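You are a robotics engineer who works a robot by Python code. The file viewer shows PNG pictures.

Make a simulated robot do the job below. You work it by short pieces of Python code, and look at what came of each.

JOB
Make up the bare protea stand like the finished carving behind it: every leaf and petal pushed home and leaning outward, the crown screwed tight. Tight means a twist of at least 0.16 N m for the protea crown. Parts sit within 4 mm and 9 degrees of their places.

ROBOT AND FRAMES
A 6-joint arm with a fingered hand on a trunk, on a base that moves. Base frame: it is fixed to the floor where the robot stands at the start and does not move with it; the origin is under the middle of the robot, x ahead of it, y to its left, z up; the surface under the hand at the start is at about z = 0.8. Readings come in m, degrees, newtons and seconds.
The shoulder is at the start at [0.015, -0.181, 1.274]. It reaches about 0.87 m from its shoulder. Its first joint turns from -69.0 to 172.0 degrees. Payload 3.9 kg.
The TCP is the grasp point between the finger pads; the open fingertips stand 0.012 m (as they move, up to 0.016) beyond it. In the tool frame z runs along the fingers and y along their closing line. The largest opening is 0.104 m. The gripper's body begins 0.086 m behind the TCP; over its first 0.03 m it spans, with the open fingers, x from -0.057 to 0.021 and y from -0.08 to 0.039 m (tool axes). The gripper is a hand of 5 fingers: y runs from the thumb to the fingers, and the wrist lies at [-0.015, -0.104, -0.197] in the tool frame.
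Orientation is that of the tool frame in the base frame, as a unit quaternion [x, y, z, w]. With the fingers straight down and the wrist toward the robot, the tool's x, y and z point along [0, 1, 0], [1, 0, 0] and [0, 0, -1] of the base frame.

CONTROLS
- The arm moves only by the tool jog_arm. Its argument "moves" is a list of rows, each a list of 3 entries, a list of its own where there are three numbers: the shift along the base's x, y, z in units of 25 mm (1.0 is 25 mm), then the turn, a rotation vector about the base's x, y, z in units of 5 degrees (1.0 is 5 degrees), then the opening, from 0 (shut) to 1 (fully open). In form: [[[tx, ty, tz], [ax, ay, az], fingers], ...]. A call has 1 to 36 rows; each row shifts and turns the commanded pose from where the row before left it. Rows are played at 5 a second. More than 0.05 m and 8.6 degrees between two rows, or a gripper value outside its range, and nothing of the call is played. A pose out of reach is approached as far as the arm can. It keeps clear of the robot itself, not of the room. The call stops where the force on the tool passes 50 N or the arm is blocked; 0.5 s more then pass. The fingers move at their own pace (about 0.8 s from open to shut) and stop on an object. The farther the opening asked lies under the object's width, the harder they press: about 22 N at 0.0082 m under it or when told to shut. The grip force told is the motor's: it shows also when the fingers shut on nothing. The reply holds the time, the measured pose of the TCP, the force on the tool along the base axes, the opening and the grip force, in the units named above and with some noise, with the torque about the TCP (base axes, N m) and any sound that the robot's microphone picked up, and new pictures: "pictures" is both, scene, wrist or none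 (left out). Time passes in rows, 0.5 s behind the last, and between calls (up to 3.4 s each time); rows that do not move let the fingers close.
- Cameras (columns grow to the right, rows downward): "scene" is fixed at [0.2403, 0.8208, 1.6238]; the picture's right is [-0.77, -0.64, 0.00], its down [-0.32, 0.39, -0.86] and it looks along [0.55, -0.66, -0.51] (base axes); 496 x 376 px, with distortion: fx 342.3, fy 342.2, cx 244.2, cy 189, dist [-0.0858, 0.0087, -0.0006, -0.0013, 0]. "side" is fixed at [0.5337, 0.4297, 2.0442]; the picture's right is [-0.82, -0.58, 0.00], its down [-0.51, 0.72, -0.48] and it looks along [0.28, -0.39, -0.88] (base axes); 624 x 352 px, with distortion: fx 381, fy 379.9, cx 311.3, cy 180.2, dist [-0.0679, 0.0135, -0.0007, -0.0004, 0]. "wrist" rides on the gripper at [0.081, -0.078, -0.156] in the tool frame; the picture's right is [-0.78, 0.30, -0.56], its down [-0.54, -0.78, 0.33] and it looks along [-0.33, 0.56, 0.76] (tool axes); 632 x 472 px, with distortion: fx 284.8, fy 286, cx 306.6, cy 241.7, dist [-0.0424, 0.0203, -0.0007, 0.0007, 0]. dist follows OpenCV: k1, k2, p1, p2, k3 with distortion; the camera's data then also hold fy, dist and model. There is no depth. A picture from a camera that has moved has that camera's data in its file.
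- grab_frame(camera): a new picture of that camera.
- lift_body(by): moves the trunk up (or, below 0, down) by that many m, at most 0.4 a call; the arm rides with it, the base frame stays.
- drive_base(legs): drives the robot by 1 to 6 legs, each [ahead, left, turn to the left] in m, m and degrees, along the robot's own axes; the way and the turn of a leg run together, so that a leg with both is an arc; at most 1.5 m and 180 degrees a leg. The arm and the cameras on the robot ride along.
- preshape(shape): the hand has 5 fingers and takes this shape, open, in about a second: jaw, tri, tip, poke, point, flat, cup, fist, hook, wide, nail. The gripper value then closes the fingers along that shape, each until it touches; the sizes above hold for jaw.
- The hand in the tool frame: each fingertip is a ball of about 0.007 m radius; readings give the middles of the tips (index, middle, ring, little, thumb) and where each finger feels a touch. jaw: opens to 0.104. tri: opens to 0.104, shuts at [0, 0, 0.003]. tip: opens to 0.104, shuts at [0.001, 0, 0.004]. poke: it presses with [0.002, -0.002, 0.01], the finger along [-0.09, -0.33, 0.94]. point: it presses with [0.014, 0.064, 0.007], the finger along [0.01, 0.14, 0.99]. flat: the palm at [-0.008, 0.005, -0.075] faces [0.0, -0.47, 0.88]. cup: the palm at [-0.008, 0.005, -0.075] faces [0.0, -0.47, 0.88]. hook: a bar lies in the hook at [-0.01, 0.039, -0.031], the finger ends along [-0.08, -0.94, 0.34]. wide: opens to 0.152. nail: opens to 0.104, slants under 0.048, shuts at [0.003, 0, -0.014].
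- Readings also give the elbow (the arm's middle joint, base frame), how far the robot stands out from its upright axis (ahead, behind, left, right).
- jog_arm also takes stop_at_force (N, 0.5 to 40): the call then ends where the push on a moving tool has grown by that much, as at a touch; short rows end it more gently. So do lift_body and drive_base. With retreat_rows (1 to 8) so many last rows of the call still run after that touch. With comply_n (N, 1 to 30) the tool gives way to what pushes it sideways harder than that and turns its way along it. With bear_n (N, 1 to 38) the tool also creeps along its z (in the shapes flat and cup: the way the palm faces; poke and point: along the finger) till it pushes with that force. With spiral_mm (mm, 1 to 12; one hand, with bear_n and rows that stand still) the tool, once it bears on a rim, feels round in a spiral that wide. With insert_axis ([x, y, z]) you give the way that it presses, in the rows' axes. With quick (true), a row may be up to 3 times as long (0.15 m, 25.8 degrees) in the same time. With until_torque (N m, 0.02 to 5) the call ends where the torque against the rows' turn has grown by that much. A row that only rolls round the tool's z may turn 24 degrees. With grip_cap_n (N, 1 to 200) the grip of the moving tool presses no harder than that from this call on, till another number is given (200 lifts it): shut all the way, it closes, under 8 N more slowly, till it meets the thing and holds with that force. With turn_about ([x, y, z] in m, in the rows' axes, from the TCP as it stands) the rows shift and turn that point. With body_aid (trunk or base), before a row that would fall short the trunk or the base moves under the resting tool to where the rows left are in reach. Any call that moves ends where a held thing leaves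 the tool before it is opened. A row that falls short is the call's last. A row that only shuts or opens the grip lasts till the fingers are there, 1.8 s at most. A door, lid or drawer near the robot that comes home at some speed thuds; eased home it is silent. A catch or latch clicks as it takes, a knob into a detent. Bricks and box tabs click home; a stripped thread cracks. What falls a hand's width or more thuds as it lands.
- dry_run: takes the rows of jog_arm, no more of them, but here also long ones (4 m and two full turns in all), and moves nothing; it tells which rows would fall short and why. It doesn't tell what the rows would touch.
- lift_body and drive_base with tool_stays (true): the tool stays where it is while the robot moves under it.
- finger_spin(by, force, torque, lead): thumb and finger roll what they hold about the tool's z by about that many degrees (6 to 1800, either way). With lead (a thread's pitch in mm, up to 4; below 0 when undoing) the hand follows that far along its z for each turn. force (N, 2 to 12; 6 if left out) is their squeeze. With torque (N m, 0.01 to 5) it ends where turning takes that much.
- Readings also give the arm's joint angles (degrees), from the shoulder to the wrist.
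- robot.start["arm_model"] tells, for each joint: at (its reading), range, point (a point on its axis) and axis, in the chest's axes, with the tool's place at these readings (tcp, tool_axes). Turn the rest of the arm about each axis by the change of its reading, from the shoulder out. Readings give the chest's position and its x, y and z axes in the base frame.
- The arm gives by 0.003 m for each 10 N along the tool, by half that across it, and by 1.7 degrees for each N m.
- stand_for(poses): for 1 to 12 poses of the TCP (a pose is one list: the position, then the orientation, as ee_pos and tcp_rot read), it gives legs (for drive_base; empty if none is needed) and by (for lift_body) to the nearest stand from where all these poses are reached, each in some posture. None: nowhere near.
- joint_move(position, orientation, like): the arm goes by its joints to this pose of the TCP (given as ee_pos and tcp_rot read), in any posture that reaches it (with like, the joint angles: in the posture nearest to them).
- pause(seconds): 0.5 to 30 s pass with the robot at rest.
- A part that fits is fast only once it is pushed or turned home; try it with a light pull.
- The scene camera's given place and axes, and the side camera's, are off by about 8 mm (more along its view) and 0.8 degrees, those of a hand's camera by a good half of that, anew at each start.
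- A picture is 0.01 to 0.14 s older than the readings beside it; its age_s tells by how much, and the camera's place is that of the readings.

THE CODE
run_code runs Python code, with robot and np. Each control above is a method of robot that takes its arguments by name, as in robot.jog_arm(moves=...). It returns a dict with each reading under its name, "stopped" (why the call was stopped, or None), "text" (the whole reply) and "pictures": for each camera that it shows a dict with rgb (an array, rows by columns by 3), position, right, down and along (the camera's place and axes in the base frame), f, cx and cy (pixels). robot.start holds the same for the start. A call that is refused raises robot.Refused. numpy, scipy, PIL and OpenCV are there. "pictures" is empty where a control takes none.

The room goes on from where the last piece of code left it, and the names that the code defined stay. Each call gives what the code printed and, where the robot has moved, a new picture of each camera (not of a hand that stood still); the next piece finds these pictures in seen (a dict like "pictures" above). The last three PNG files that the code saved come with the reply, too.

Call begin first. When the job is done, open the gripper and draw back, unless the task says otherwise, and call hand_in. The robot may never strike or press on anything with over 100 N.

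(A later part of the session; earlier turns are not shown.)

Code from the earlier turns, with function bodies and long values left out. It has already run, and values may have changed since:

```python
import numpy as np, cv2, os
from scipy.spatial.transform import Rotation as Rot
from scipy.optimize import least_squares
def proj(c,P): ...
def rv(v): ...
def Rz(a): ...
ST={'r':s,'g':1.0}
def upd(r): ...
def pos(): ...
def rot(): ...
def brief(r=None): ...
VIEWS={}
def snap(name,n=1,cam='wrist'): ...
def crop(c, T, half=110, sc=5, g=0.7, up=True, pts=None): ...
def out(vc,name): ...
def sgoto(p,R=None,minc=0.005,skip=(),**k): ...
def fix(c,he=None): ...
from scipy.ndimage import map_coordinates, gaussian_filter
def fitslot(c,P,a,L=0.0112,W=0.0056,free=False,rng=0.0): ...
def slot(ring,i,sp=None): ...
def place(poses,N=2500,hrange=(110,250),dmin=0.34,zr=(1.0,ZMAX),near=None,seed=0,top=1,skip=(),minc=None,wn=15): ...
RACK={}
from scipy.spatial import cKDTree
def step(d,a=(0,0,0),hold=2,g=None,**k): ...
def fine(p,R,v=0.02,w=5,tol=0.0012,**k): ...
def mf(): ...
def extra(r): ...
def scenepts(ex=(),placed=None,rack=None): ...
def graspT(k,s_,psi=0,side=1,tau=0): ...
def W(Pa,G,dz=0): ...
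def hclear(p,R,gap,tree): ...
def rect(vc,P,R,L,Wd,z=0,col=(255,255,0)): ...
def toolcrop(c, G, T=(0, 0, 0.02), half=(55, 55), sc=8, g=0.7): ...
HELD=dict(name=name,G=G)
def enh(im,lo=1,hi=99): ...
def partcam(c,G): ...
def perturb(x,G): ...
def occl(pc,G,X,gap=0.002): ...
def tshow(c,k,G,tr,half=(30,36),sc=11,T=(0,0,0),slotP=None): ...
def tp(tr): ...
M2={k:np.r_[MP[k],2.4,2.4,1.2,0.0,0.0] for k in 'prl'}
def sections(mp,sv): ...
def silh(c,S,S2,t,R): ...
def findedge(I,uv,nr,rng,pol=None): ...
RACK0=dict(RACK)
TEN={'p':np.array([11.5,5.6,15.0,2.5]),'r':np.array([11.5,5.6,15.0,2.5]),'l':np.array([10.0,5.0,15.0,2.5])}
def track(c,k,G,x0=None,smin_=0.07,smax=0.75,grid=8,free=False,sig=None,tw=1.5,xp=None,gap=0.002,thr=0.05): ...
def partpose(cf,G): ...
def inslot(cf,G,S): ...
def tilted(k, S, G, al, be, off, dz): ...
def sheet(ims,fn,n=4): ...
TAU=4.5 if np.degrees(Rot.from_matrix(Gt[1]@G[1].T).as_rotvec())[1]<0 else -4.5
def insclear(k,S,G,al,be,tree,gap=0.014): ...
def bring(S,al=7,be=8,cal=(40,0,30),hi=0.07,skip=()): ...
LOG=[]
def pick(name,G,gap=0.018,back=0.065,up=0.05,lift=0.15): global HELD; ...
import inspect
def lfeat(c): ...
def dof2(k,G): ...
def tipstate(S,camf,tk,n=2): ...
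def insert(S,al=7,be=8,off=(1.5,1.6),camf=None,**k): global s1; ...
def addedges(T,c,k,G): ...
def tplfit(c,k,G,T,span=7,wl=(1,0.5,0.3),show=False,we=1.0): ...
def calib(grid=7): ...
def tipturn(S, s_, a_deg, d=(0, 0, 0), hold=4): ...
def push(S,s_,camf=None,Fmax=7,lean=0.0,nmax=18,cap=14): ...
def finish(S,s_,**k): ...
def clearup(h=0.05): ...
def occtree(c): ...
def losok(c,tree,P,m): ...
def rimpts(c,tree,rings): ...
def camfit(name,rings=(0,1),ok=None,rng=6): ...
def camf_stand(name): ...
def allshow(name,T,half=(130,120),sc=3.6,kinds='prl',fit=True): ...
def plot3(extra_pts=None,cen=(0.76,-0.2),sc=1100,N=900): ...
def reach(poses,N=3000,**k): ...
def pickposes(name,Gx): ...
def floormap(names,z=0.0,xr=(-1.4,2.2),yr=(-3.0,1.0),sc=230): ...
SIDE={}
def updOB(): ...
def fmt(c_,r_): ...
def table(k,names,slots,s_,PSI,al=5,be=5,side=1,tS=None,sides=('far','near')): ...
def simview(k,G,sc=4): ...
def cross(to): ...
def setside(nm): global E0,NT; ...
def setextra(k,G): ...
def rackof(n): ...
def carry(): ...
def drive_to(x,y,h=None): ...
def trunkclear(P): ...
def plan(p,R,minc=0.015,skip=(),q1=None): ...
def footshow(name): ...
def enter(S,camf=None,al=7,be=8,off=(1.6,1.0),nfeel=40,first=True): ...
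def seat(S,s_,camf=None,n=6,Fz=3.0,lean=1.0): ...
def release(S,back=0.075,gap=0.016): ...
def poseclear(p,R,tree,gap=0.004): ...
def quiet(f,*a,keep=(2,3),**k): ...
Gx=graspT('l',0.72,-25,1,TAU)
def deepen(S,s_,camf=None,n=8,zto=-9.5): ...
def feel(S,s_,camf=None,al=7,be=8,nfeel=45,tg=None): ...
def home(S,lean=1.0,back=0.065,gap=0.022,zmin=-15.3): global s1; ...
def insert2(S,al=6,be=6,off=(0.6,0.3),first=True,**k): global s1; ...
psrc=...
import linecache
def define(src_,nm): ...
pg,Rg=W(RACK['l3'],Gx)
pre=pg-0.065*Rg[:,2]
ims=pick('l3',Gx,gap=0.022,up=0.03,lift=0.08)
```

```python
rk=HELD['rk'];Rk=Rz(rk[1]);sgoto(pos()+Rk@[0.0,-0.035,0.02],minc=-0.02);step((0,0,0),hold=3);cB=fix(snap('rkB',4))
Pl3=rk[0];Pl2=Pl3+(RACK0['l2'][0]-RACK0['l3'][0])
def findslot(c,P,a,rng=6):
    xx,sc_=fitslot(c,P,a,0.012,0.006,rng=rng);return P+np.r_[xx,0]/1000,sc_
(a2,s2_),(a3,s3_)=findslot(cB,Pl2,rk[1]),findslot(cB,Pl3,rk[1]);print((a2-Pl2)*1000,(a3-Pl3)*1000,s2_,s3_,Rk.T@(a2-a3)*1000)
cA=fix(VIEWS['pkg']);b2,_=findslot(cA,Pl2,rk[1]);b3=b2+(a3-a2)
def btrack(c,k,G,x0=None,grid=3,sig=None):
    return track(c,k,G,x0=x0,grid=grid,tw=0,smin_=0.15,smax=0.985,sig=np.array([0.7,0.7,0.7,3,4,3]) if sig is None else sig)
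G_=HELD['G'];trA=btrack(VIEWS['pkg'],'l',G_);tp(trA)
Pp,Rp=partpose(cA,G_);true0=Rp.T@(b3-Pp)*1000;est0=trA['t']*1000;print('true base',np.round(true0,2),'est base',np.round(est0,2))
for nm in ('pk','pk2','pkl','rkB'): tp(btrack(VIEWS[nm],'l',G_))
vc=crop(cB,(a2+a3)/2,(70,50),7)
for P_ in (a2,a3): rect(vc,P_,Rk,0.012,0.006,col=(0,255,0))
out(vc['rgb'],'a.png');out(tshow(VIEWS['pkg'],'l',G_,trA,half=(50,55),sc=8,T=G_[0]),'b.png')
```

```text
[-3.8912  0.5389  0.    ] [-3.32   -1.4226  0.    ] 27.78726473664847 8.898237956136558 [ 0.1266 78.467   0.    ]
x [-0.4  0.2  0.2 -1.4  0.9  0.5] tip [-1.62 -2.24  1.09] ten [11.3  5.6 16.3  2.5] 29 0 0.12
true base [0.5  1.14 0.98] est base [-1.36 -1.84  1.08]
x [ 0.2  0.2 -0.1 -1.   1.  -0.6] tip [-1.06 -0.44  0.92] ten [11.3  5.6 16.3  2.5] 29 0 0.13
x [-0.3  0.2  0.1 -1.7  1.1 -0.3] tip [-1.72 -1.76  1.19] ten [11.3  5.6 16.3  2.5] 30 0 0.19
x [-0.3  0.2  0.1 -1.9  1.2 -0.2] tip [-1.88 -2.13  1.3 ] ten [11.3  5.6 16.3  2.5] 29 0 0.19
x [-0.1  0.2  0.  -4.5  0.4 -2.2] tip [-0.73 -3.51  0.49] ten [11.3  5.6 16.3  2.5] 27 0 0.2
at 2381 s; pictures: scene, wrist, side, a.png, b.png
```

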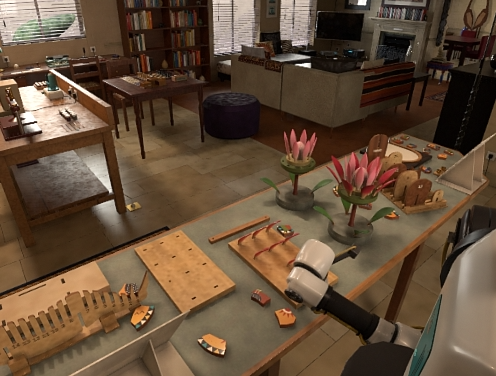

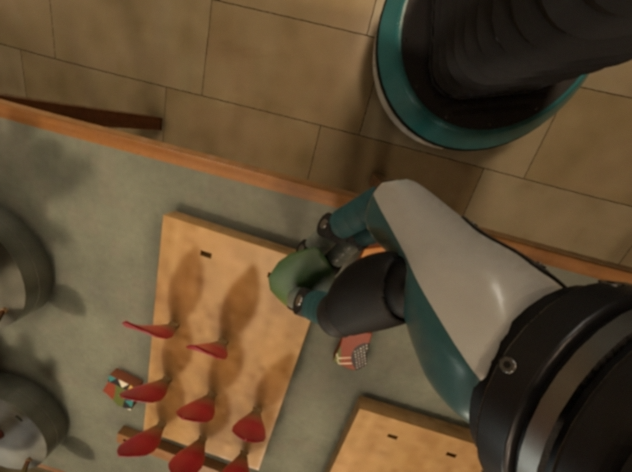

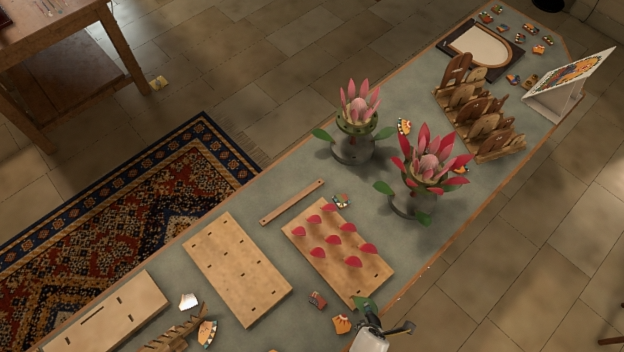

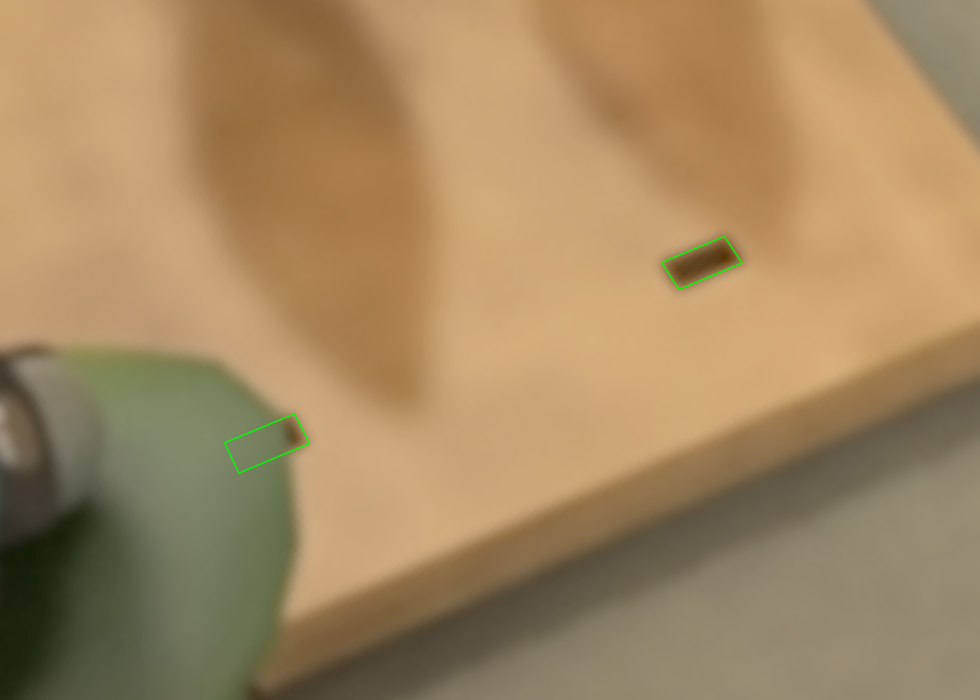

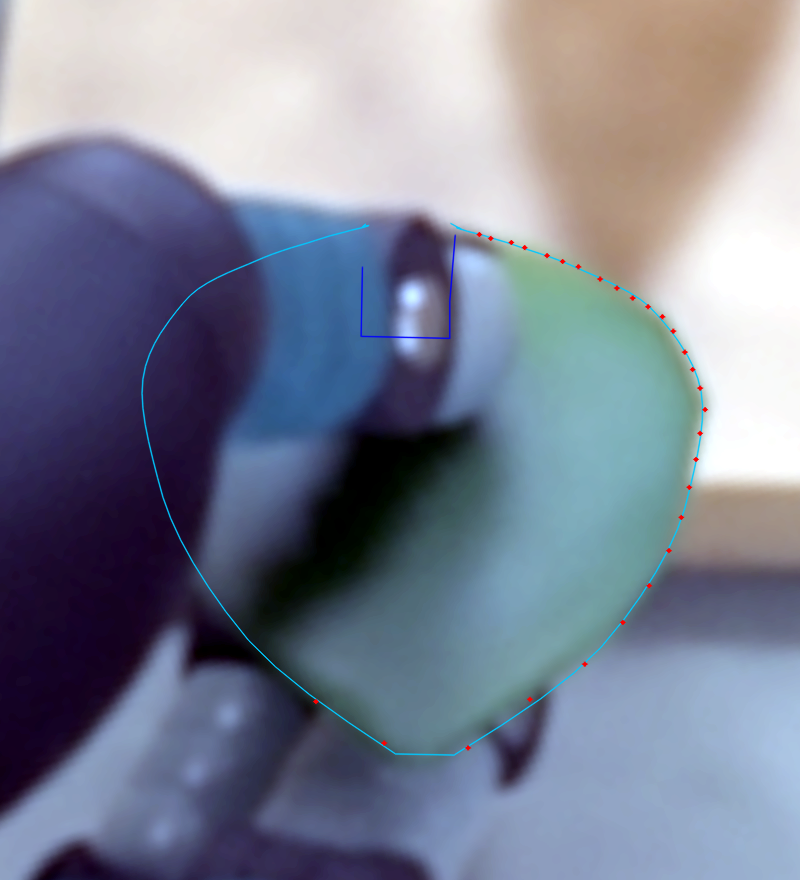

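```python
sgoto(pos()+Rk@[0.0,-0.02,0.01],minc=-0.02);step((0,0,0),hold=3);cB=fix(snap('rkB',4))
(a2,s2_),(a3,s3_)=findslot(cB,Pl2,rk[1]),findslot(cB,Pl3,rk[1]);print(s2_,s3_,Rk.T@(a2-a3)*1000);b3=b2+(a3-a2)
CH={'l':lambda I:np.log(I[...,1]+6)-np.log(I[...,0]+6),'r':lambda I:np.log(I[...,0]+6)-np.log(I[...,1]+6),'p':lambda I:np.log(I[...,0]+6)-np.log(I[...,1]+6)}
def bfit(c,k,G,x0=None,xp=None,sig=(0.5,0.5,0.5,3,3,3),grid=4,offs=None,smin_=0.22):
    # blade outline only; edges taken in the blade's own colour channel
    pc=partcam(c,G);I=c['rgb'].astype(float);Ch=gaussian_filter(CH[k](I),0.5);x=np.zeros(6) if x0 is None else np.array(x0,float);xp=np.zeros(6) if xp is None else xp;sig=np.array(sig,float)
    sv=np.linspace(smin_,0.985,45);S_=sections(M2[k],sv);S2_=sections(M2[k],sv+0.004);nb=len(S_);smp=lambda A,u:map_coordinates(A,u.reshape(-1,2).T[::-1],order=1,mode='nearest').reshape(u.shape[:-1]);offs=np.zeros(nb) if offs is None else offs
    def geo(x):
        t,R=perturb(x,G);X,uv,nr,wd,j=silh(pc,S_,S2_,t,R);return X,uv+offs[:,None]*nr,nr,j
    thr={'l':0.0,'r':0.65,'p':0.45}[k]
    if grid:
        X,uv,nr,j=geo(x);ok=~occl(pc,G,X,0.004);Xl=S_[np.arange(nb),j][ok];n_=nr[ok];mk=dof2(k,G);best=(-9,x)
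        for a in np.arange(-grid,grid+.1,1.0):
            for b in np.arange(-grid,grid+.1,1.0):
                xx=x+mk([a,b]);t,R=perturb(xx,G);u=proj(pc,Xl@R.T+t)+offs[ok,None]*n_;sc_=np.clip(smp(Ch,u-1.1*n_)-smp(Ch,u+1.1*n_),-0.3,0.3).mean()-0.001*np.hypot(a,b)
                if sc_>best[0]: best=(sc_,xx)
        x=best[1]
    for rng in (2.5,1.5,1.25):
        X,uv,nr,j=geo(x);tg,gm=findedge(I,uv,nr,rng);ins=smp(Ch,tg-2.2*nr);ok=(gm>0.05)&~occl(pc,G,X,0.004)&(ins>thr)&(ins-smp(Ch,tg+2.2*nr)>0.07)&(smp(I[...,1]-I[...,2],tg-2.2*nr)>(3 if k=='l' else -99));Xb=S_[np.arange(nb),j];ww=np.minimum(gm/0.15,1)[ok]
        def rs(z): t,R=perturb(z,G);return (((proj(pc,Xb@R.T+t)-tg)*nr).sum(1)+offs)
        so=least_squares(lambda z:np.r_[rs(z)[ok]*ww/0.45,(z-xp)/sig],x,loss='soft_l1');x=so.x
    t,R=perturb(x,G);H=TEN[k][2]/1000;e=rs(x)
    return dict(x=x,t=t,R=R,ten=TEN[k],n=int(ok.sum()),nt=0,rms=float(np.median(np.abs(e[ok]))) if ok.any() else 9,tip=(t+R@[0,0,-H]+[0,0,H])*1000,tg=tg[ok],pc=pc,res=np.where(ok,e,np.nan))
Pp,Rp=partpose(cA,G_);true0=Rp.T@(b3-Pp)*1000;print('true base',np.round(true0,2))
ims=[]
for nm in ('pk','pkg','pk2','pkl','rkB'):
    tr=bfit(VIEWS[nm],'l',G_);print(nm,np.round(tr['t']*1000,2),end=' ');tp(tr);ims.append(tshow(VIEWS[nm],'l',G_,tr,half=(40,45),sc=5,T=G_[0]))
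sheet(ims,'a.png',5)
```

```text
25.331500647621038 30.15411910454141 [ 0.1444 79.5529  0.    ]
true base [0.48 0.06 0.98]
pk [-0.75  0.35  0.85] x [ 0.2  0.3 -0.  -1.2  0.9 -1.3] tip [-1.    0.02  0.86] ten [11.3  5.6 16.3  2.5] 47 0 0.15
pkg [-1.25  0.14  1.23] x [-0.1  0.2  0.1 -0.9  1.1 -0.9] tip [-1.57 -0.13  1.23] ten [11.3  5.6 16.3  2.5] 45 0 0.18
pk2 [-1.73 -0.91  1.44] x [-0.4  0.2  0.1 -2.3  1.3 -1.2] tip [-2.11 -1.55  1.46] ten [11.3  5.6 16.3  2.5] 47 0 0.17
pkl [-1.69 -0.56  1.54] x [-0.2  0.2  0.1 -1.9  1.5 -1.2] tip [-2.11 -1.1   1.56] ten [11.3  5.6 16.3  2.5] 47 0 0.19
rkB [-1.22  0.62  1.05] x [-0.3  0.1  0.1 -4.   1.1 -4.5] tip [-1.56 -0.51  1.09] ten [11.3  5.6 16.3  2.5] 43 0 0.15
at 2383 s; pictures: scene, wrist, side, a.png
```

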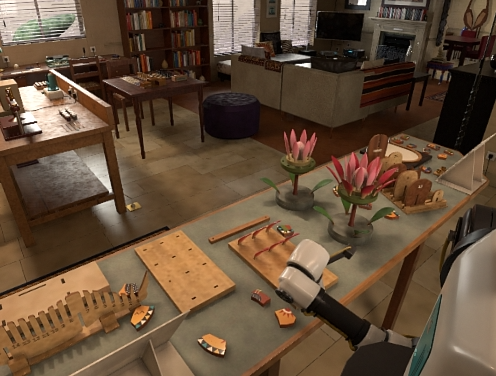

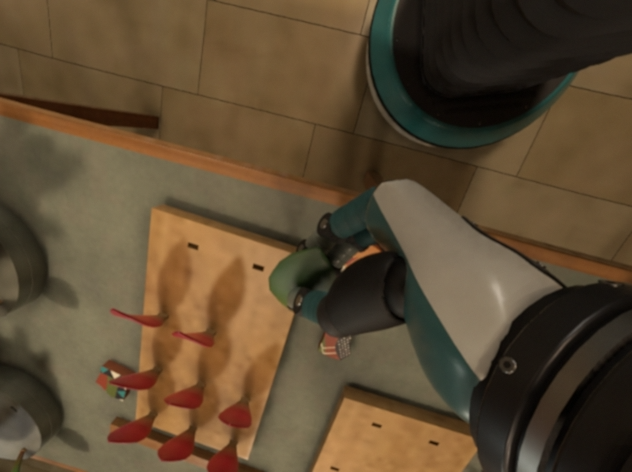

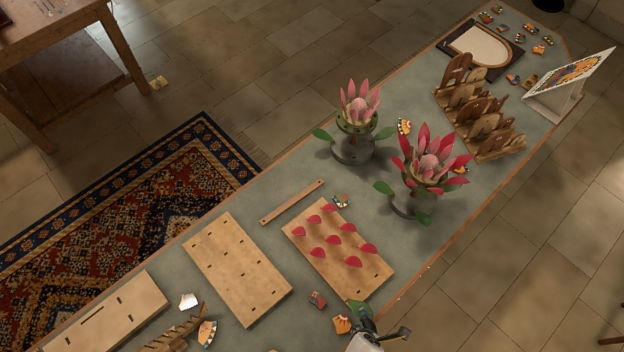

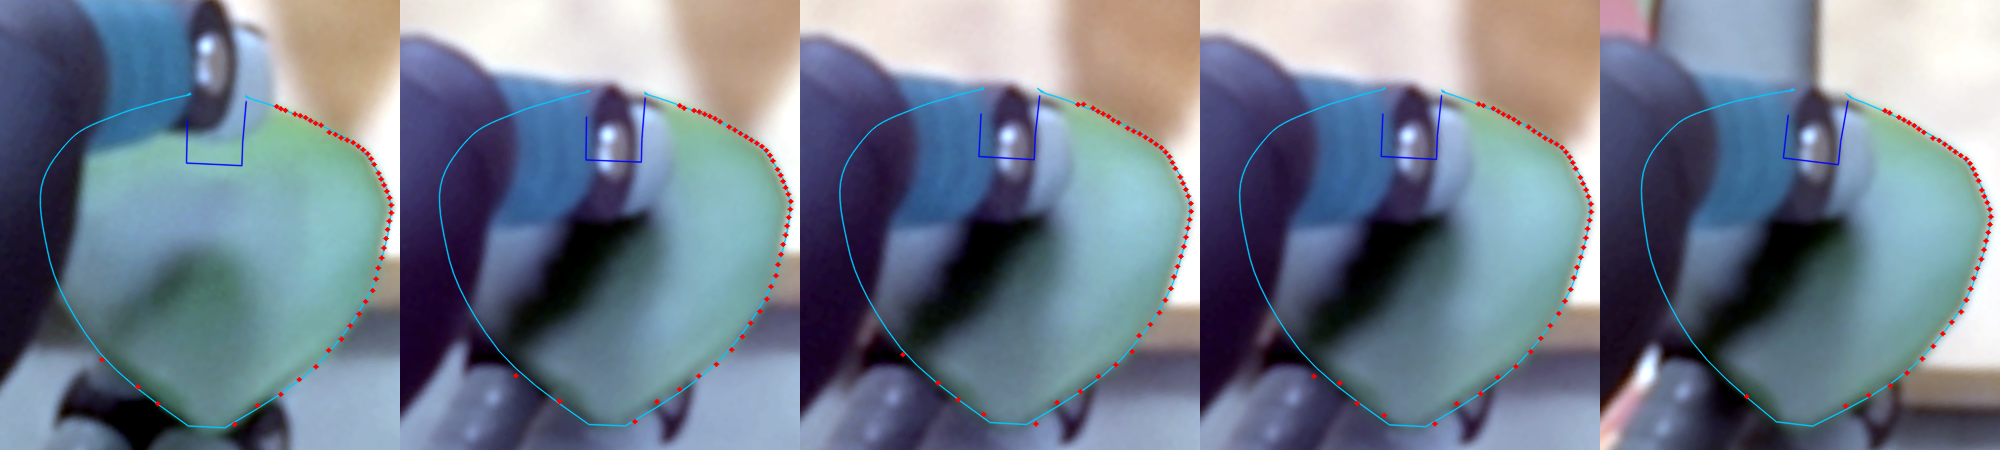

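```python
HELD['blind']=np.array([1.4,0,-0.6])/1000
tipstate_seen=tipstate if 'tipstate_seen' not in globals() else tipstate_seen
def tipstate(S,camf,tk,n=2):
    if HELD.get('blind') is None: return tipstate_seen(S,camf,tk,n)
    k,G=HELD['k'],HELD['Gc'];c=snap('i1',max(n,3));cf=camf('i1');P,Rp=partpose(cf,G);Ra=Rz(S[1]);H=TEN[k][2]/1000
    nom=Ra.T@(P+Rp@[0,0,-H]-S[0])*1000;tr=bfit(c,k,G,x0=HELD.get('xb'),grid=3);HELD['xb']=tr['x'];tr['conf']=tr['n']/35
    tl=tr['t']+tr['R']@[0,0,-H]+HELD['blind'];tip=Ra.T@(P+Rp@tl-S[0])*1000;ang=np.degrees(Rot.from_matrix(Ra.T@Rp@tr['R']).as_rotvec())
    return dict(c=c,cf=cf,nom=nom,tip=tip,d=tl[:2]*1000,ang=ang,tr=tr,sp=inslot(cf,G,S),F=Ra.T@mf(),cam=Ra.T@(cf['position']-S[0]))
def look(lbl,S,camf=None,tk={},n=2):
    s_=tipstate(S,camf or camf_stand,tk,n);print(lbl,'nom',np.round(s_['nom'],1),'tip',np.round(s_['tip'],1),'ang',np.round(s_['ang'],1),'F',np.round(s_['F'],1),'cc',round(s_['tr']['conf'],2),HELD.get('nf'),extra(ST['r']) or '')
    kw=dict(half=(15,18),sc=9,T=(0,0,-0.008)) if HELD.get('blind') is None else dict(half=(45,54),sc=3,T=HELD['Gc'][0])
    LOG.append(np.vstack([tshow(s_['c'],HELD['k'],HELD['Gc'],s_['tr'],slotP=s_['sp'],**kw),enh(toolcrop(s_['c'],HELD['Gc'],**kw)['rgb'])]));return s_
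calib_seen=calib if 'calib_seen' not in globals() else calib_seen
def calib(grid=7):
    if HELD.get('blind') is None: return calib_seen(grid)
    k,G=HELD['k'],HELD['G'];upd(robot.pause(seconds=1));c=snap('cal',4);tr=bfit(c,k,G,grid=6);print('cal',end=' ');tp(tr);HELD.update(Gc=G,xb=tr['x'])
    return tshow(c,k,G,tr,half=(45,60),sc=6,T=G[0])
def enter(S,camf=None,al=7,be=8,off=(1.6,1.0),nfeel=40,first=True):
    k,G=HELD['k'],HELD['Gc'];Ra=Rz(S[1]);HELD['S']=S;LOG.clear();sg=np.array([np.sign(al),np.sign(be)]);tg=HELD['tg']=np.array([off[0],off[1]*sg[1]]);L=lambda l:look(l,S,camf)
    if first: fine(*tilted(k,S,G,al,be,tg,18),stop_at_force=3);fine(*tilted(k,S,G,al,be,tg,7),stop_at_force=2,v=0.005)
    for i in range(7):
        s_=L('above');e=tg-s_['tip'][:2];dz=s_['tip'][2]-3.2;ea=np.array([be,-al,0])-s_['ang'];ea=np.clip(ea*(np.abs(ea)>[3,3,2])*0.8,-4,4)
        if s_['tr']['conf']<0.55 or np.abs(e).max()>9: raise RuntimeError('bad look')
        if np.abs(e).max()<0.9 and abs(dz)<1.0 and not ea.any(): break
        tipturn(S,s_,ea,np.r_[e*0.8,-dz*0.8 if (np.abs(e).max()<3 and not ea.any()) or dz<0 else 0],hold=3)
    return feel(S,s_,camf,al,be,nfeel)
print(clearup(0.05));updOB();cross('far');print(ST['r'].get('touch'))
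SL=slot(2,1);tS=cKDTree(scenepts(rack={}))
for cal_ in [(45,0,30),(45,0,80),(35,-25,30),(35,-25,80),(30,-45,30),(30,-45,80),(0,0,18)]:
    print(cal_,poseclear(*tilted('l',SL,HELD['G'],6,6,cal_[:2],cal_[2]),tS))
```

```text
(np.float64(0.039748083894305924), 'ol3')
far [  1.3652  -1.0862 173.2   ]
[[0.008, 0.0028, 0.0031], [-0.0089, 0.0033, 0.0042], None, None, [-0.0005, -0.0043, 0.004]]
(45, 0, 30) (50, 57, 22, 'stand')
(45, 0, 80) (72, 51, 22, 'stand')
(35, -25, 30) (70, 54, 15, 'stand')
(35, -25, 80) (66, 43, 15, 'stand')
(30, -45, 30) (71, 55, 18, 'stand')
(30, -45, 80) (67, 44, 18, 'stand')
(0, 0, 18) (37, 36, -23, 'stand')
at 2432 s; pictures: scene, wrist, side
```

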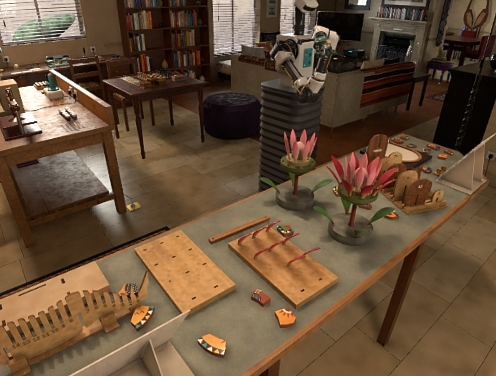

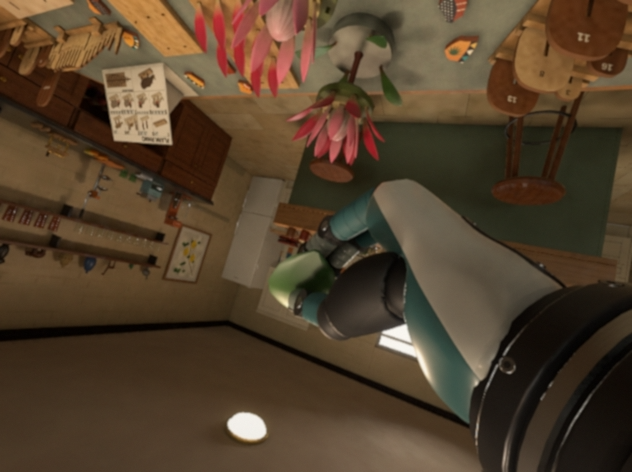

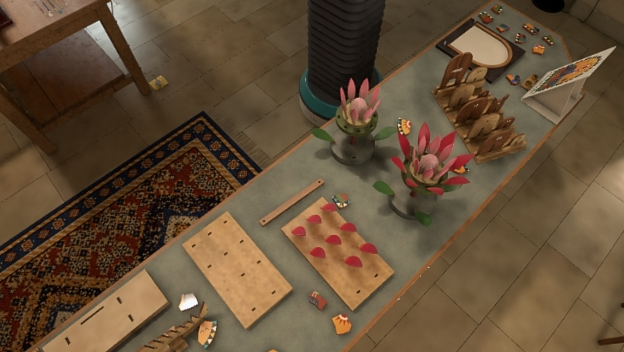

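```python
tA=cKDTree(scenepts());print(insclear('l',SL,HELD['G'],6,6,tA,gap=0.022))
im=bring(SL,6,6,cal=(40,-25,30),hi=0.08);brief();out(np.hstack([im,footshow('cal')]),'a.png')
```

```text
0.029195582311520488
base [   1.3883   -0.4411 -167.1   ] 1.346 S 20.2
margin 27.913471802166825
cal x [-1.1  0.6  0.3 -3.6 -1.4 -3.9] tip [ 0.87 -0.33 -1.24] ten [11.3  5.6 16.3  2.5] 48 0 0.14
t 2454.6 p [ 0.8177 -0.1886  0.9538] F [0.2, -0.2, 0.0] T [0.01, -0.03, 0.01] gap 0.0019 gf 8.1 q [14.9, 40.7, 0.0, 87.0, 58.8, -82.1, 83.4]  
[(1, 2), (1, 3), (1, 4)] [[0.02, -0.14], [-0.08, 0.01], [0.07, 0.24]] 27 [-0.2 -0.  -0.2  0.1 -0.2 -0.2 -0.5 -0.5  0.6  0.6  0.9  0.7  0.6  0.7  0.7  0.1  0.3 -0.1  0.3  0.2  0.4  0.   0.3  0.3  0.3  0.4  0.6]
at 2455 s; pictures: scene, wrist, side, a.png
```

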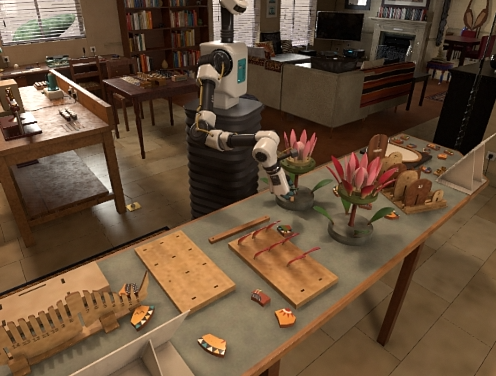

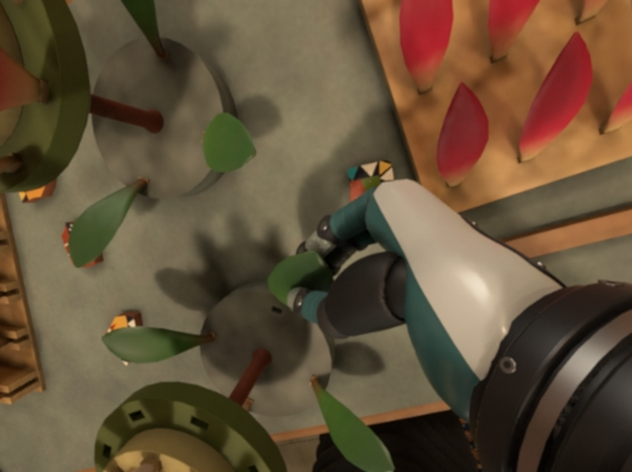

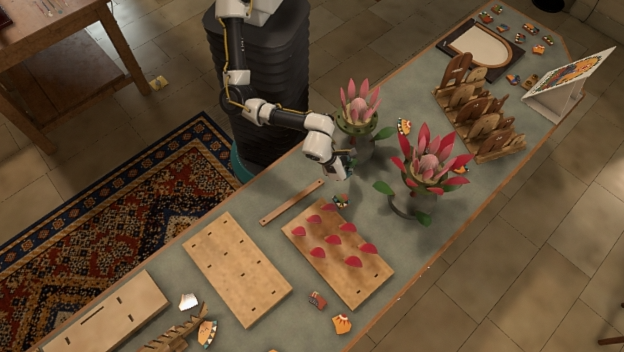

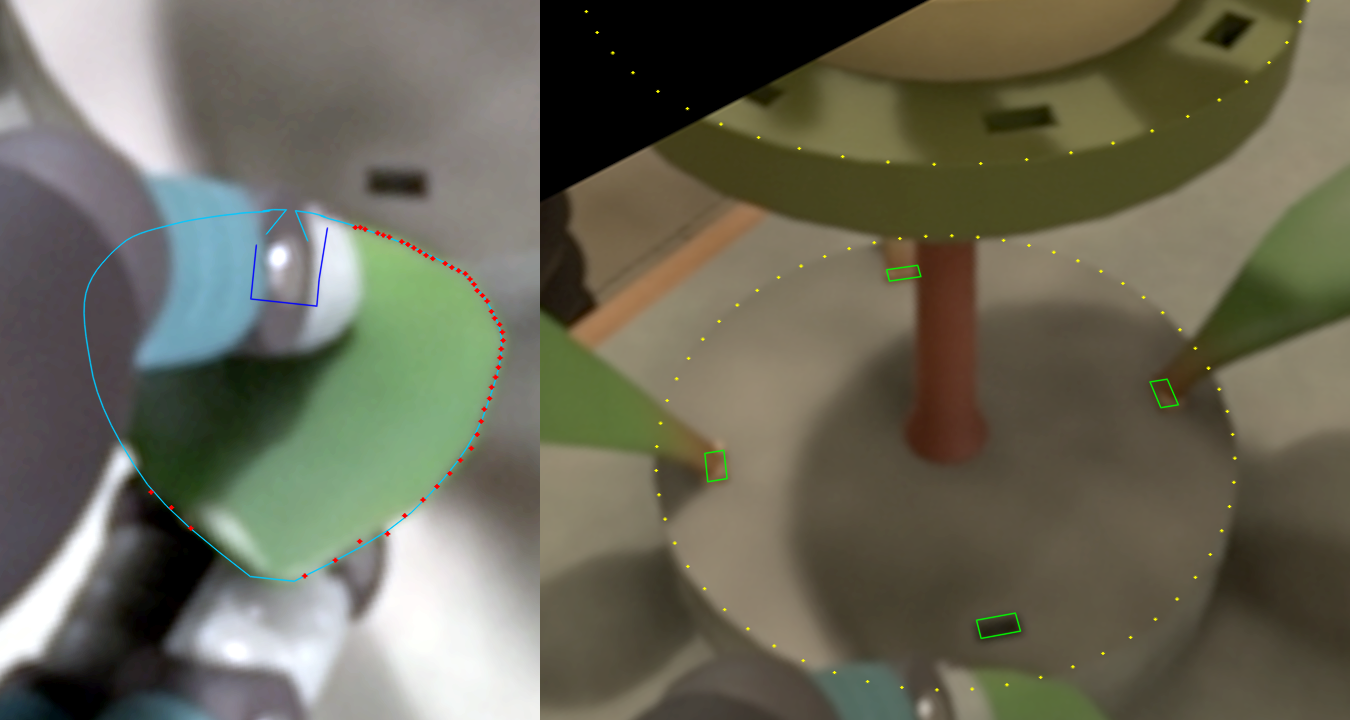

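```python
s1=enter(SL,None,6,6,off=(1.3,0.6),nfeel=25);print(s1['ok']);sheet(LOG[-1::-3][::-1][-6:],'a.png',6)
```

```text
above nom [ 1.  -0.3  8.3] tip [5.9 0.1 5.3] ang [ 2.4 -9.3 -4.6] F [ 0.1 -0.2  0. ] cc 1.29 (3, 23) 
above nom [-2.3  0.1  9.8] tip [2.8 1.3 6.5] ang [ 6.2 -6.4 -0.9] F [-0.4  0.3 -0.3] cc 1.29 (3, 28) 
above nom [-3.8  0.   6.5] tip [1.7 0.1 2.6] ang [ 5.9 -6.9 -0.2] F [-0.  -0.1 -0. ] cc 1.26 (3, 26) 
feel nom [-2.9 -0.   5.9] tip [2.4 0.8 2.4] ang [ 6.  -6.7 -0.7] F [-0.2  0.1 -0.5] cc 1.29 (3, 26) 
feel nom [-3.6  0.2  5. ] tip [1.6 0.4 1.4] ang [ 5.8 -6.7 -0.4] F [ 0.1 -0.  -0. ] cc 1.26 (3, 28) 
feel nom [-4.3  0.2  4.1] tip [0.6 1.4 0.8] ang [ 5.9 -6.4 -1.5] F [ 0.1 -0.  -0.1] cc 1.26 (3, 28) 
feel nom [-3.8 -0.7  4.4] tip [ 0.9 -0.5  1. ] ang [ 5.4 -6.3 -1.2] F [ 0.1  0.2 -0.2] cc 1.29 (3, 27) 
feel nom [-3.9  0.4  2.9] tip [ 0.6 -0.5 -0.6] ang [ 4.9 -6.3 -0.8] F [ 0.2 -0.1  0.5] cc 1.26 (2, 27) 
feel nom [-3.2  0.4  2.1] tip [ 1.2 -0.3 -1.2] ang [ 5.9 -6.2  0.3] F [0.6 0.  0.9] cc 1.23 (2, 26) 
feel nom [-3.7  1.4  2.5] tip [ 1.  -0.4 -1.1] ang [ 5.  -6.4  0.2] F [ 1.  -0.2  0.6] cc 1.23 (2, 26) 
feel nom [-3.1  0.8  3.3] tip [ 1.5  1.4 -0. ] ang [ 6.2 -6.4 -0.6] F [0.2 0.1 0.1] cc 1.29 (2, 27) 
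feel nom [-4.4 -0.8  3.9] tip [1.4 0.8 0. ] ang [ 7.  -7.1 -0.6] F [0.1 0.2 0.2] cc 1.31 (3, 26) 
feel nom [-4. -1.  3.] tip [ 1.6  0.9 -0.5] ang [ 7.4 -6.9 -0.4] F [ 1.6 -0.4  2.2] cc 1.29 (2, 26) 
feel nom [-5.1 -0.8  3.6] tip [ 0.5  0.5 -0.3] ang [ 6.4 -7.1 -1. ] F [0.7 0.1 1.1] cc 1.29 (2, 26) 
feel nom [-5.9 -1.7  3.8] tip [ 0.8  0.8 -0.5] ang [ 7.4 -7.9 -0.6] F [ 0.3 -0.1  0.1] cc 1.29 (2, 27) 
feel nom [-5.7 -3.   4.7] tip [ 1.6 -2.6 -0.1] ang [ 6.7 -8.2  0.6] F [0.3 0.2 0.3] cc 1.26 (3, 27) 
feel nom [-6.6 -1.7  4.6] tip [ 0.5 -2.5 -0.2] ang [ 5.3 -8.2  0.1] F [ 0.1 -0.   0.2] cc 1.23 (3, 25) 
feel nom [-7.2 -0.5  4.9] tip [ 0.6 -1.4 -0.3] ang [ 5.2 -8.6  0. ] F [ 0.5 -0.3  0.2] cc 1.23 (3, 28) 
feel nom [-6.3 -1.7  4.5] tip [ 0.1 -2.3  0. ] ang [ 4.9 -7.6 -0.7] F [ 0.7 -0.1  0.8] cc 1.26 (3, 25) 
feel nom [-7.8 -0.7  4.9] tip [ 0.8 -2.5 -1. ] ang [ 4.5 -9.2  0.1] F [1.  0.1 1.4] cc 1.17 (3, 27) 
feel nom [-8.3  0.4  5.3] tip [ 0.8 -2.5 -0.9] ang [ 4.  -9.5  0.6] F [ 0.7 -0.3  0.8] cc 1.17 (3, 28) 
feel nom [-8.7  1.3  5.7] tip [ 1.5 -2.5 -1. ] ang [  3.9 -10.2   1.5] F [ 0.5 -0.   0.6] cc 1.14 (3, 29) 
feel nom [-9.3  2.4  6. ] tip [ 0.7 -2.5 -0.8] ang [  3.2 -10.2   1.3] F [0.7 0.2 0.1] cc 1.17 (3, 27) 
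feel nom [-9.2  3.4  5.9] tip [ 1.  -2.2 -0.9] ang [  2.6 -10.3   1.4] F [ 0.8 -0.   1.6] cc 1.17 (3, 28) 
feel nom [-10.1   4.2   6.4] tip [ 0.9 -2.3 -0.9] ang [  2.9 -10.8   2.7] F [ 1.  -0.2  1. ] cc 1.11 (3, 26) 
feel nom [-10.1   4.6   7. ] tip [ 0.9  2.  -0.1] ang [  5.5 -10.8   2.1] F [ 0.5 -0.2  0.3] cc 1.14 (3, 30) 
feel nom [-10.9   3.7   7. ] tip [ 0.1  3.  -0.1] ang [  6.5 -10.8   1.4] F [0.8 0.2 0.9] cc 1.17 (3, 27) 
feel nom [-11.2   2.7   7.3] tip [0.4 2.5 0.1] ang [  6.7 -11.1   1.2] F [0.6 0.1 1.1] cc 1.17 (3, 29) 
False
at 2496 s; pictures: scene, wrist, side, a.png
```

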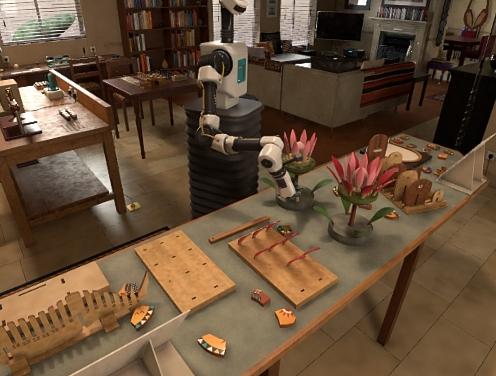

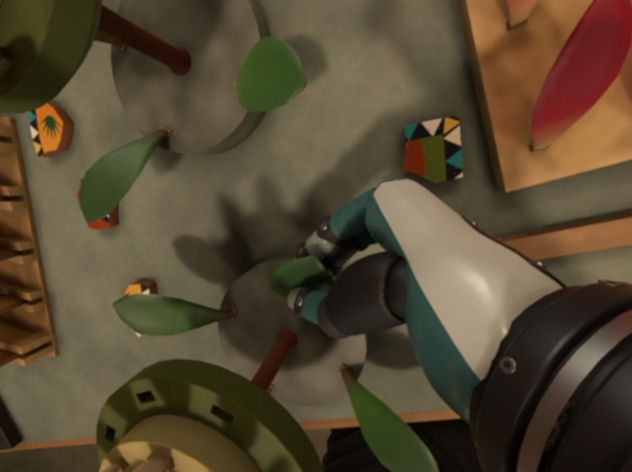

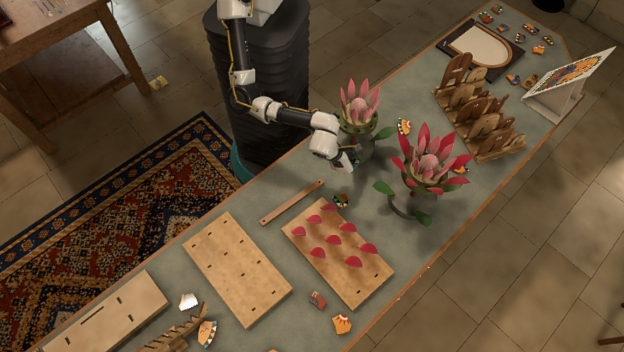

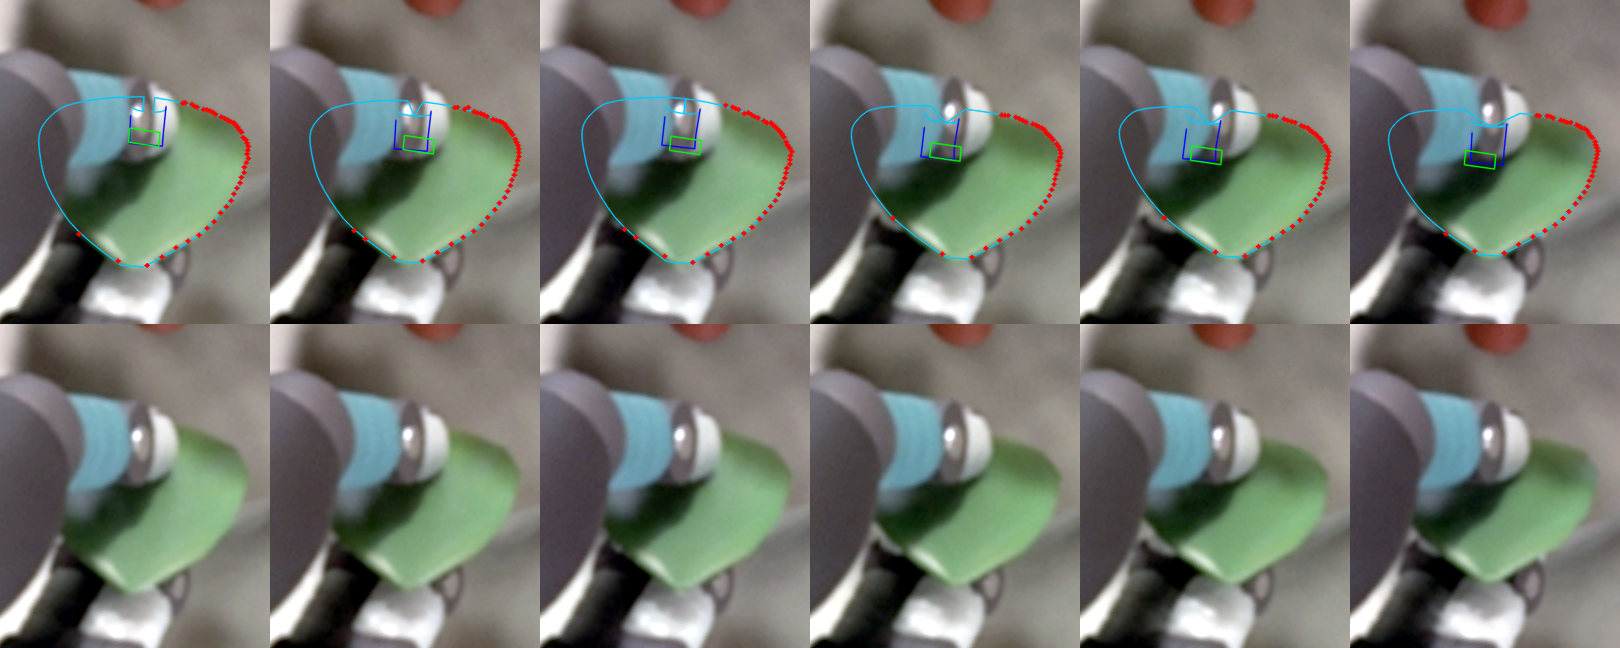

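```python
Ra_=Rz(SL[1]);LOG.clear()
step(Ra_@[3,0,3],hold=3);s1=look('lift',SL);step(Ra_@[3,0,2],hold=3);s1=look('lift',SL);print(ST['r'].get('touch'))
def hover(S,s_,ang,tg,z=3.0,n=6,tol=0.7):
    for i in range(n):
        e=np.r_[tg,z]-s_['tip'];ea=np.array(ang)-s_['ang'];ea=np.clip(ea*(np.abs(ea)>[2,1.5,2])*0.8,-4,4)
        if np.abs(e[:2]).max()<tol and abs(e[2])<1.0 and not ea.any(): break
        if e[2]<0 and (ea.any() or np.abs(e[:2]).max()>3): e[2]=0
        tipturn(S,s_,ea,e*0.8,hold=3);s_=look('hover',S)
    return s_
s1=hover(SL,s1,(8,-1,0),(3.0,1.5))
for i in range(12):
    step(Ra_@[-0.1,0,-0.8],hold=4);s1=look('press',SL)
    if s1['F'][2]>1.2 or s1['tip'][0]<-3.5 or s1['tip'][2]<-4: break
```

```text
lift nom [-8.6  1.7 11.1] tip [-0.4  3.8  6.1] ang [ 7.9 -8.7  0.6] F [ 0.3 -0.3  0. ] cc 1.26 (3, 32) 
lift nom [-4.6  1.2 12.7] tip [3.6 3.2 7.6] ang [ 7.8 -8.7  0.4] F [ 0.  -0.1 -0.2] cc 1.26 (3, 32) 
[[0.0081, 0.0033, 0.0029], [-0.0091, 0.0037, 0.0054], None, None, [0.0006, -0.0032, 0.0033]]
hover nom [-4.8  0.3 12.8] tip [3.3 2.7 7.2] ang [ 7.9 -5.   0.3] F [ 0.1 -0.1 -0.4] cc 1.26 (2, 25) 
hover nom [-6.6 -0.4 13.2] tip [-0.5 -0.3  8.2] ang [ 6.3 -0.5  0.2] F [ 0.  -0.1  0. ] cc 1.29 (1, 23) 
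hover nom [-3.3  0.6 12.8] tip [2.1 0.1 8. ] ang [ 5.5 -0.2 -0.3] F [-0.1 -0.1  0. ] cc 1.26 (1, 25) 
hover nom [-2.1  1.4 12.8] tip [3.3 1.7 8. ] ang [ 7.9 -0.3 -0.5] F [-0.   0.4 -0.2] cc 1.29 (1, 24) 
hover nom [-1.9  1.2  9.4] tip [3.7 1.7 4.5] ang [ 8.3 -0.4 -0.2] F [-0.1  0.1 -0.2] cc 1.29 (1, 24) 
hover nom [-2.   1.   8.8] tip [3.5 2.3 4.1] ang [ 8.  -0.1 -1.4] F [ 0.2  0.1 -0.3] cc 1.26 (1, 23) 
press nom [-2.1  1.1  7.7] tip [3.  1.2 3.1] ang [ 7.9 -0.  -0.5] F [ 0.1  0.4 -0.1] cc 1.29 (1, 24) 
press nom [-2.   1.   6.2] tip [3.6 3.1 1.6] ang [ 9.1 -0.3 -0.6] F [ 0.1 -0.2 -0.5] cc 1.29 (1, 27) 
press nom [-2.4  0.8  6.5] tip [3.  2.5 2. ] ang [ 9.4 -0.2  0.1] F [ 0.1 -0.2 -0.3] cc 1.29 (1, 23) 
press nom [-3.   0.6  5.6] tip [2.6 3.1 1.1] ang [ 9.6 -0.2 -0.3] F [-0.   0.1 -0.1] cc 1.31 (1, 24) 
press nom [-3.4  0.4  3.4] tip [ 1.3  2.7 -0.5] ang [ 9.2  0.5 -0.6] F [0.3 0.3 0.1] cc 1.31 (0, 25) 
press nom [-3.3  0.5  3.5] tip [ 1.6  3.8 -0.4] ang [ 8.4  0.5 -2.5] F [ 0.  -0.1 -0.3] cc 1.29 (0, 24) 
press nom [-4.2  1.3  2.7] tip [-0.   3.9 -1. ] ang [ 7.6  0.8 -2.7] F [-0.1 -0.1 -0. ] cc 1.31 (0, 27) 
press nom [-4.4  1.1  1.9] tip [-0.6  1.2 -1.9] ang [ 6.7  1.  -1.5] F [ 0.2 -0.   0.2] cc 1.29 (0, 23) 
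press nom [-3.8  0.9  1.5] tip [-0.6  1.9 -1.5] ang [ 7.4  1.6 -1.4] F [ 0.3 -0.2  0.4] cc 1.29 (0, 26) 
press nom [-4.1  1.1  0.8] tip [-0.6  2.4 -2. ] ang [8.9 1.6 0. ] F [ 0.8 -0.2  1.7] cc 1.34 (0, 27)
at 2515 s; pictures: scene, wrist, side
```

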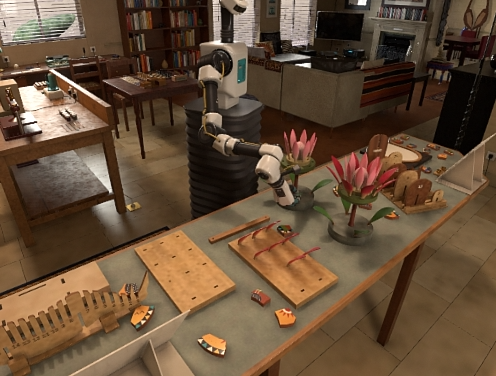

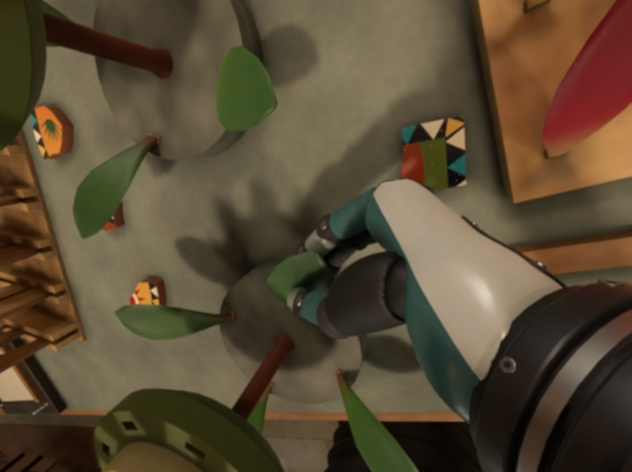

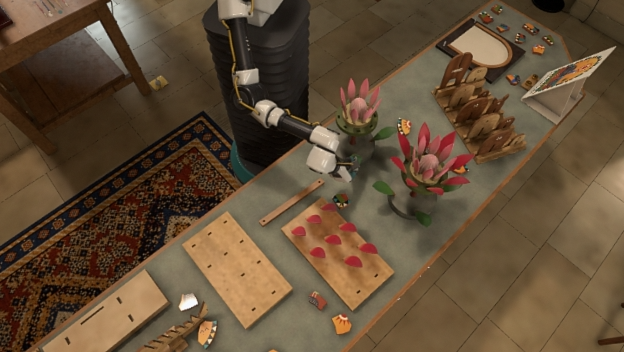

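```python
def slidey(S,s_,sb=1,n=12,zin=-4.5):
    Ra=Rz(S[1]);y0=s_['tip'][1]
    for i in range(n):
        F=s_['F'][2]
        if s_['tip'][2]<zin and F<0.7: break
        step(Ra@(np.array([0,-0.8*sb,min(0.4*F,1.0)]) if F>0.5 else np.array([0,-0.25*sb,-0.7])),hold=5);s_=look('slide',S)
        if (s_['tip'][1]-y0)*sb<-7: break
    return s_
s1=slidey(SL,s1,n=14)
```

```text
slide nom [-4.4 -0.   1. ] tip [-0.8  1.8 -2. ] ang [ 8.3  1.5 -1. ] F [0.7 0.2 0.7] cc 1.34 (0, 27) 
slide nom [-4.5  0.   1. ] tip [-0.9  1.9 -2.1] ang [ 8.6  1.5 -0.7] F [ 0.7 -0.4  0.7] cc 1.34 (0, 24) 
slide nom [-4.4 -1.2  1.6] tip [ 0.4  2.9 -1.8] ang [ 9.6  0.8 -1.7] F [-0.2 -0.2  0. ] cc 1.31 (0, 24) 
slide nom [-4.5 -1.5  1.2] tip [-0.4  2.1 -1.8] ang [ 8.7  1.2 -2.2] F [ 0.8 -0.2  1.1] cc 1.34 (0, 25) 
slide nom [-4.2 -1.5  1.4] tip [ 0.4  0.6 -2.4] ang [ 7.9  0.7 -1.8] F [-0.1 -0.   0.4] cc 1.23 (0, 23) 
slide nom [-3.4 -2.2  0.2] tip [ 1.2 -0.7 -3.7] ang [ 7.9  0.6 -1.1] F [0.  0.2 0. ] cc 1.29 (0, 25) 
slide nom [-4.6 -2.1 -1.2] tip [ 0.2 -0.9 -5.2] ang [ 8.   0.5 -0.8] F [ 0.2  0.2 -0.3] cc 1.26 (0, 27)
at 2525 s; pictures: scene, wrist, side
```

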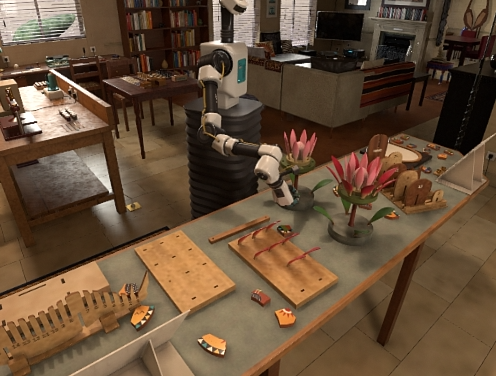

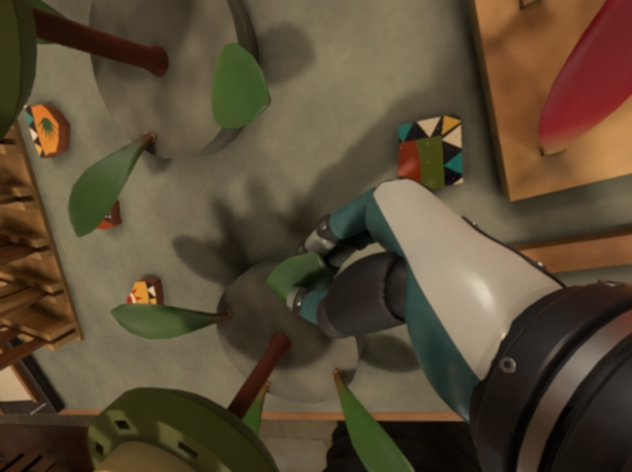

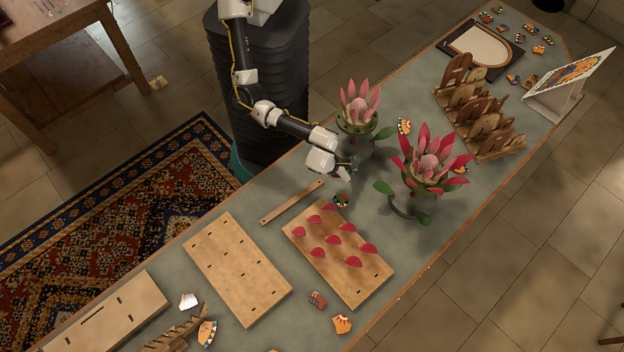

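```python
def predclear(S,s_,tree,gap=0.022,back=0.065):
    Ra=Rz(S[1]);T=S[0]+Ra@(s_['tip']/1000);p0,R0=pos(),rot();Rw=rv(Ra@np.radians(-s_['ang']*[1,1,0]));p1=Rw@(p0-T)+T-[0,0,(16.8+s_['tip'][2])/1000];R1=Rw@R0
    return [round(hclear(p0,R0,0.004,tree)*1000)]+[round(hclear(p1-d*R1[:,2],R1,gap,tree)*1000) for d in (0,back/2,back)]
pc_=predclear(SL,s1,tA);print(pc_);assert min(pc_)>8
LOG.clear();s1=deepen(SL,s1,n=10)
if s1['tip'][2]<-8: home(SL,zmin=-15.8)
```

```text
[62, 38, 55, 52]
deep nom [-4.  -1.9 -1.8] tip [ 0.5 -0.3 -5.5] ang [ 5.8  0.6 -1.2] F [-0.3  0.1 -0.3] cc 1.31 (0, 27) 
deep nom [-4.4 -2.  -1.9] tip [ 0.6 -0.9 -6.2] ang [ 3.2  0.5 -1.1] F [ 0.1  0.3 -0.5] cc 1.31 (0, 25) 
deep nom [-4.1 -1.9 -4.1] tip [ 0.2 -0.6 -7.8] ang [ 0.9  0.9 -1.3] F [ 0.1 -0.3 -0.2] cc 1.34 (0, 24) 
deep nom [-4.2 -1.9 -4.8] tip [ 0.2 -1.2 -8.7] ang [ 0.5  0.6 -1.3] F [ 0.2  0.  -0. ] cc 1.31 (0, 25) 
deep nom [-3.6 -2.2 -5.9] tip [ 0.2  0.4 -9. ] ang [ 1.7  1.4 -2.1] F [0.1 0.  0.2] cc 1.34 (0, 26) 
deep nom [-4.  -1.9 -6.3] tip [-0.1 -2.  -9.8] ang [-0.9  0.3 -1.2] F [ 0.2  0.1 -0.4] cc 1.34 (0, 25) 
push nom [-4.  -2.2 -8.1] tip [ -0.1  -1.2 -11.7] ang [-0.8  0.1 -2.3] F [ 0.3  0.1 -0.1] cc 1.37 (0, 26) 
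push nom [ -3.7  -2.1 -10.6] tip [  0.4  -0.9 -14.2] ang [-0.3  0.1 -1.7] F [ 0.1 -0.1  0.2] cc 1.37 (0, 24) 
push nom [ -3.1  -2.5 -13.1] tip [  0.   -0.7 -16. ] ang [ 0.4  0.7 -1.7] F [0.5 0.4 0.7] cc 1.4 (0, 27) 
push nom [ -2.4  -2.  -13.6] tip [  0.2  -1.1 -16.1] ang [ 0.3  1.  -1.3] F [1.  0.2 3.1] cc 1.37 (0, 25) 
seat nom [ -3.9  -2.3 -13.5] tip [  0.7  -1.2 -17.5] ang [-0.1 -0.4 -1.9] F [1.5 0.1 2.1] cc 1.34 (0, 27) 
seat nom [ -4.4  -2.5 -13.4] tip [  0.5  -1.7 -17.7] ang [-0.2 -0.7 -1.7] F [2.6 0.4 3.1] cc 1.31 (0, 24) 
seat nom [ -5.3  -2.2 -13.8] tip [ -0.1  -0.8 -18.3] ang [ 1.1 -1.  -0.8] F [ 3.1 -0.2  3.6] cc 1.34 (0, 26) 
seat nom [ -5.5  -2.2 -13.9] tip [ -0.4  -0.4 -18.3] ang [ 1.  -0.9 -1.4] F [2.8 0.5 3.4] cc 1.31 (0, 25)
at 2545 s; pictures: scene, wrist, side, b.png
```

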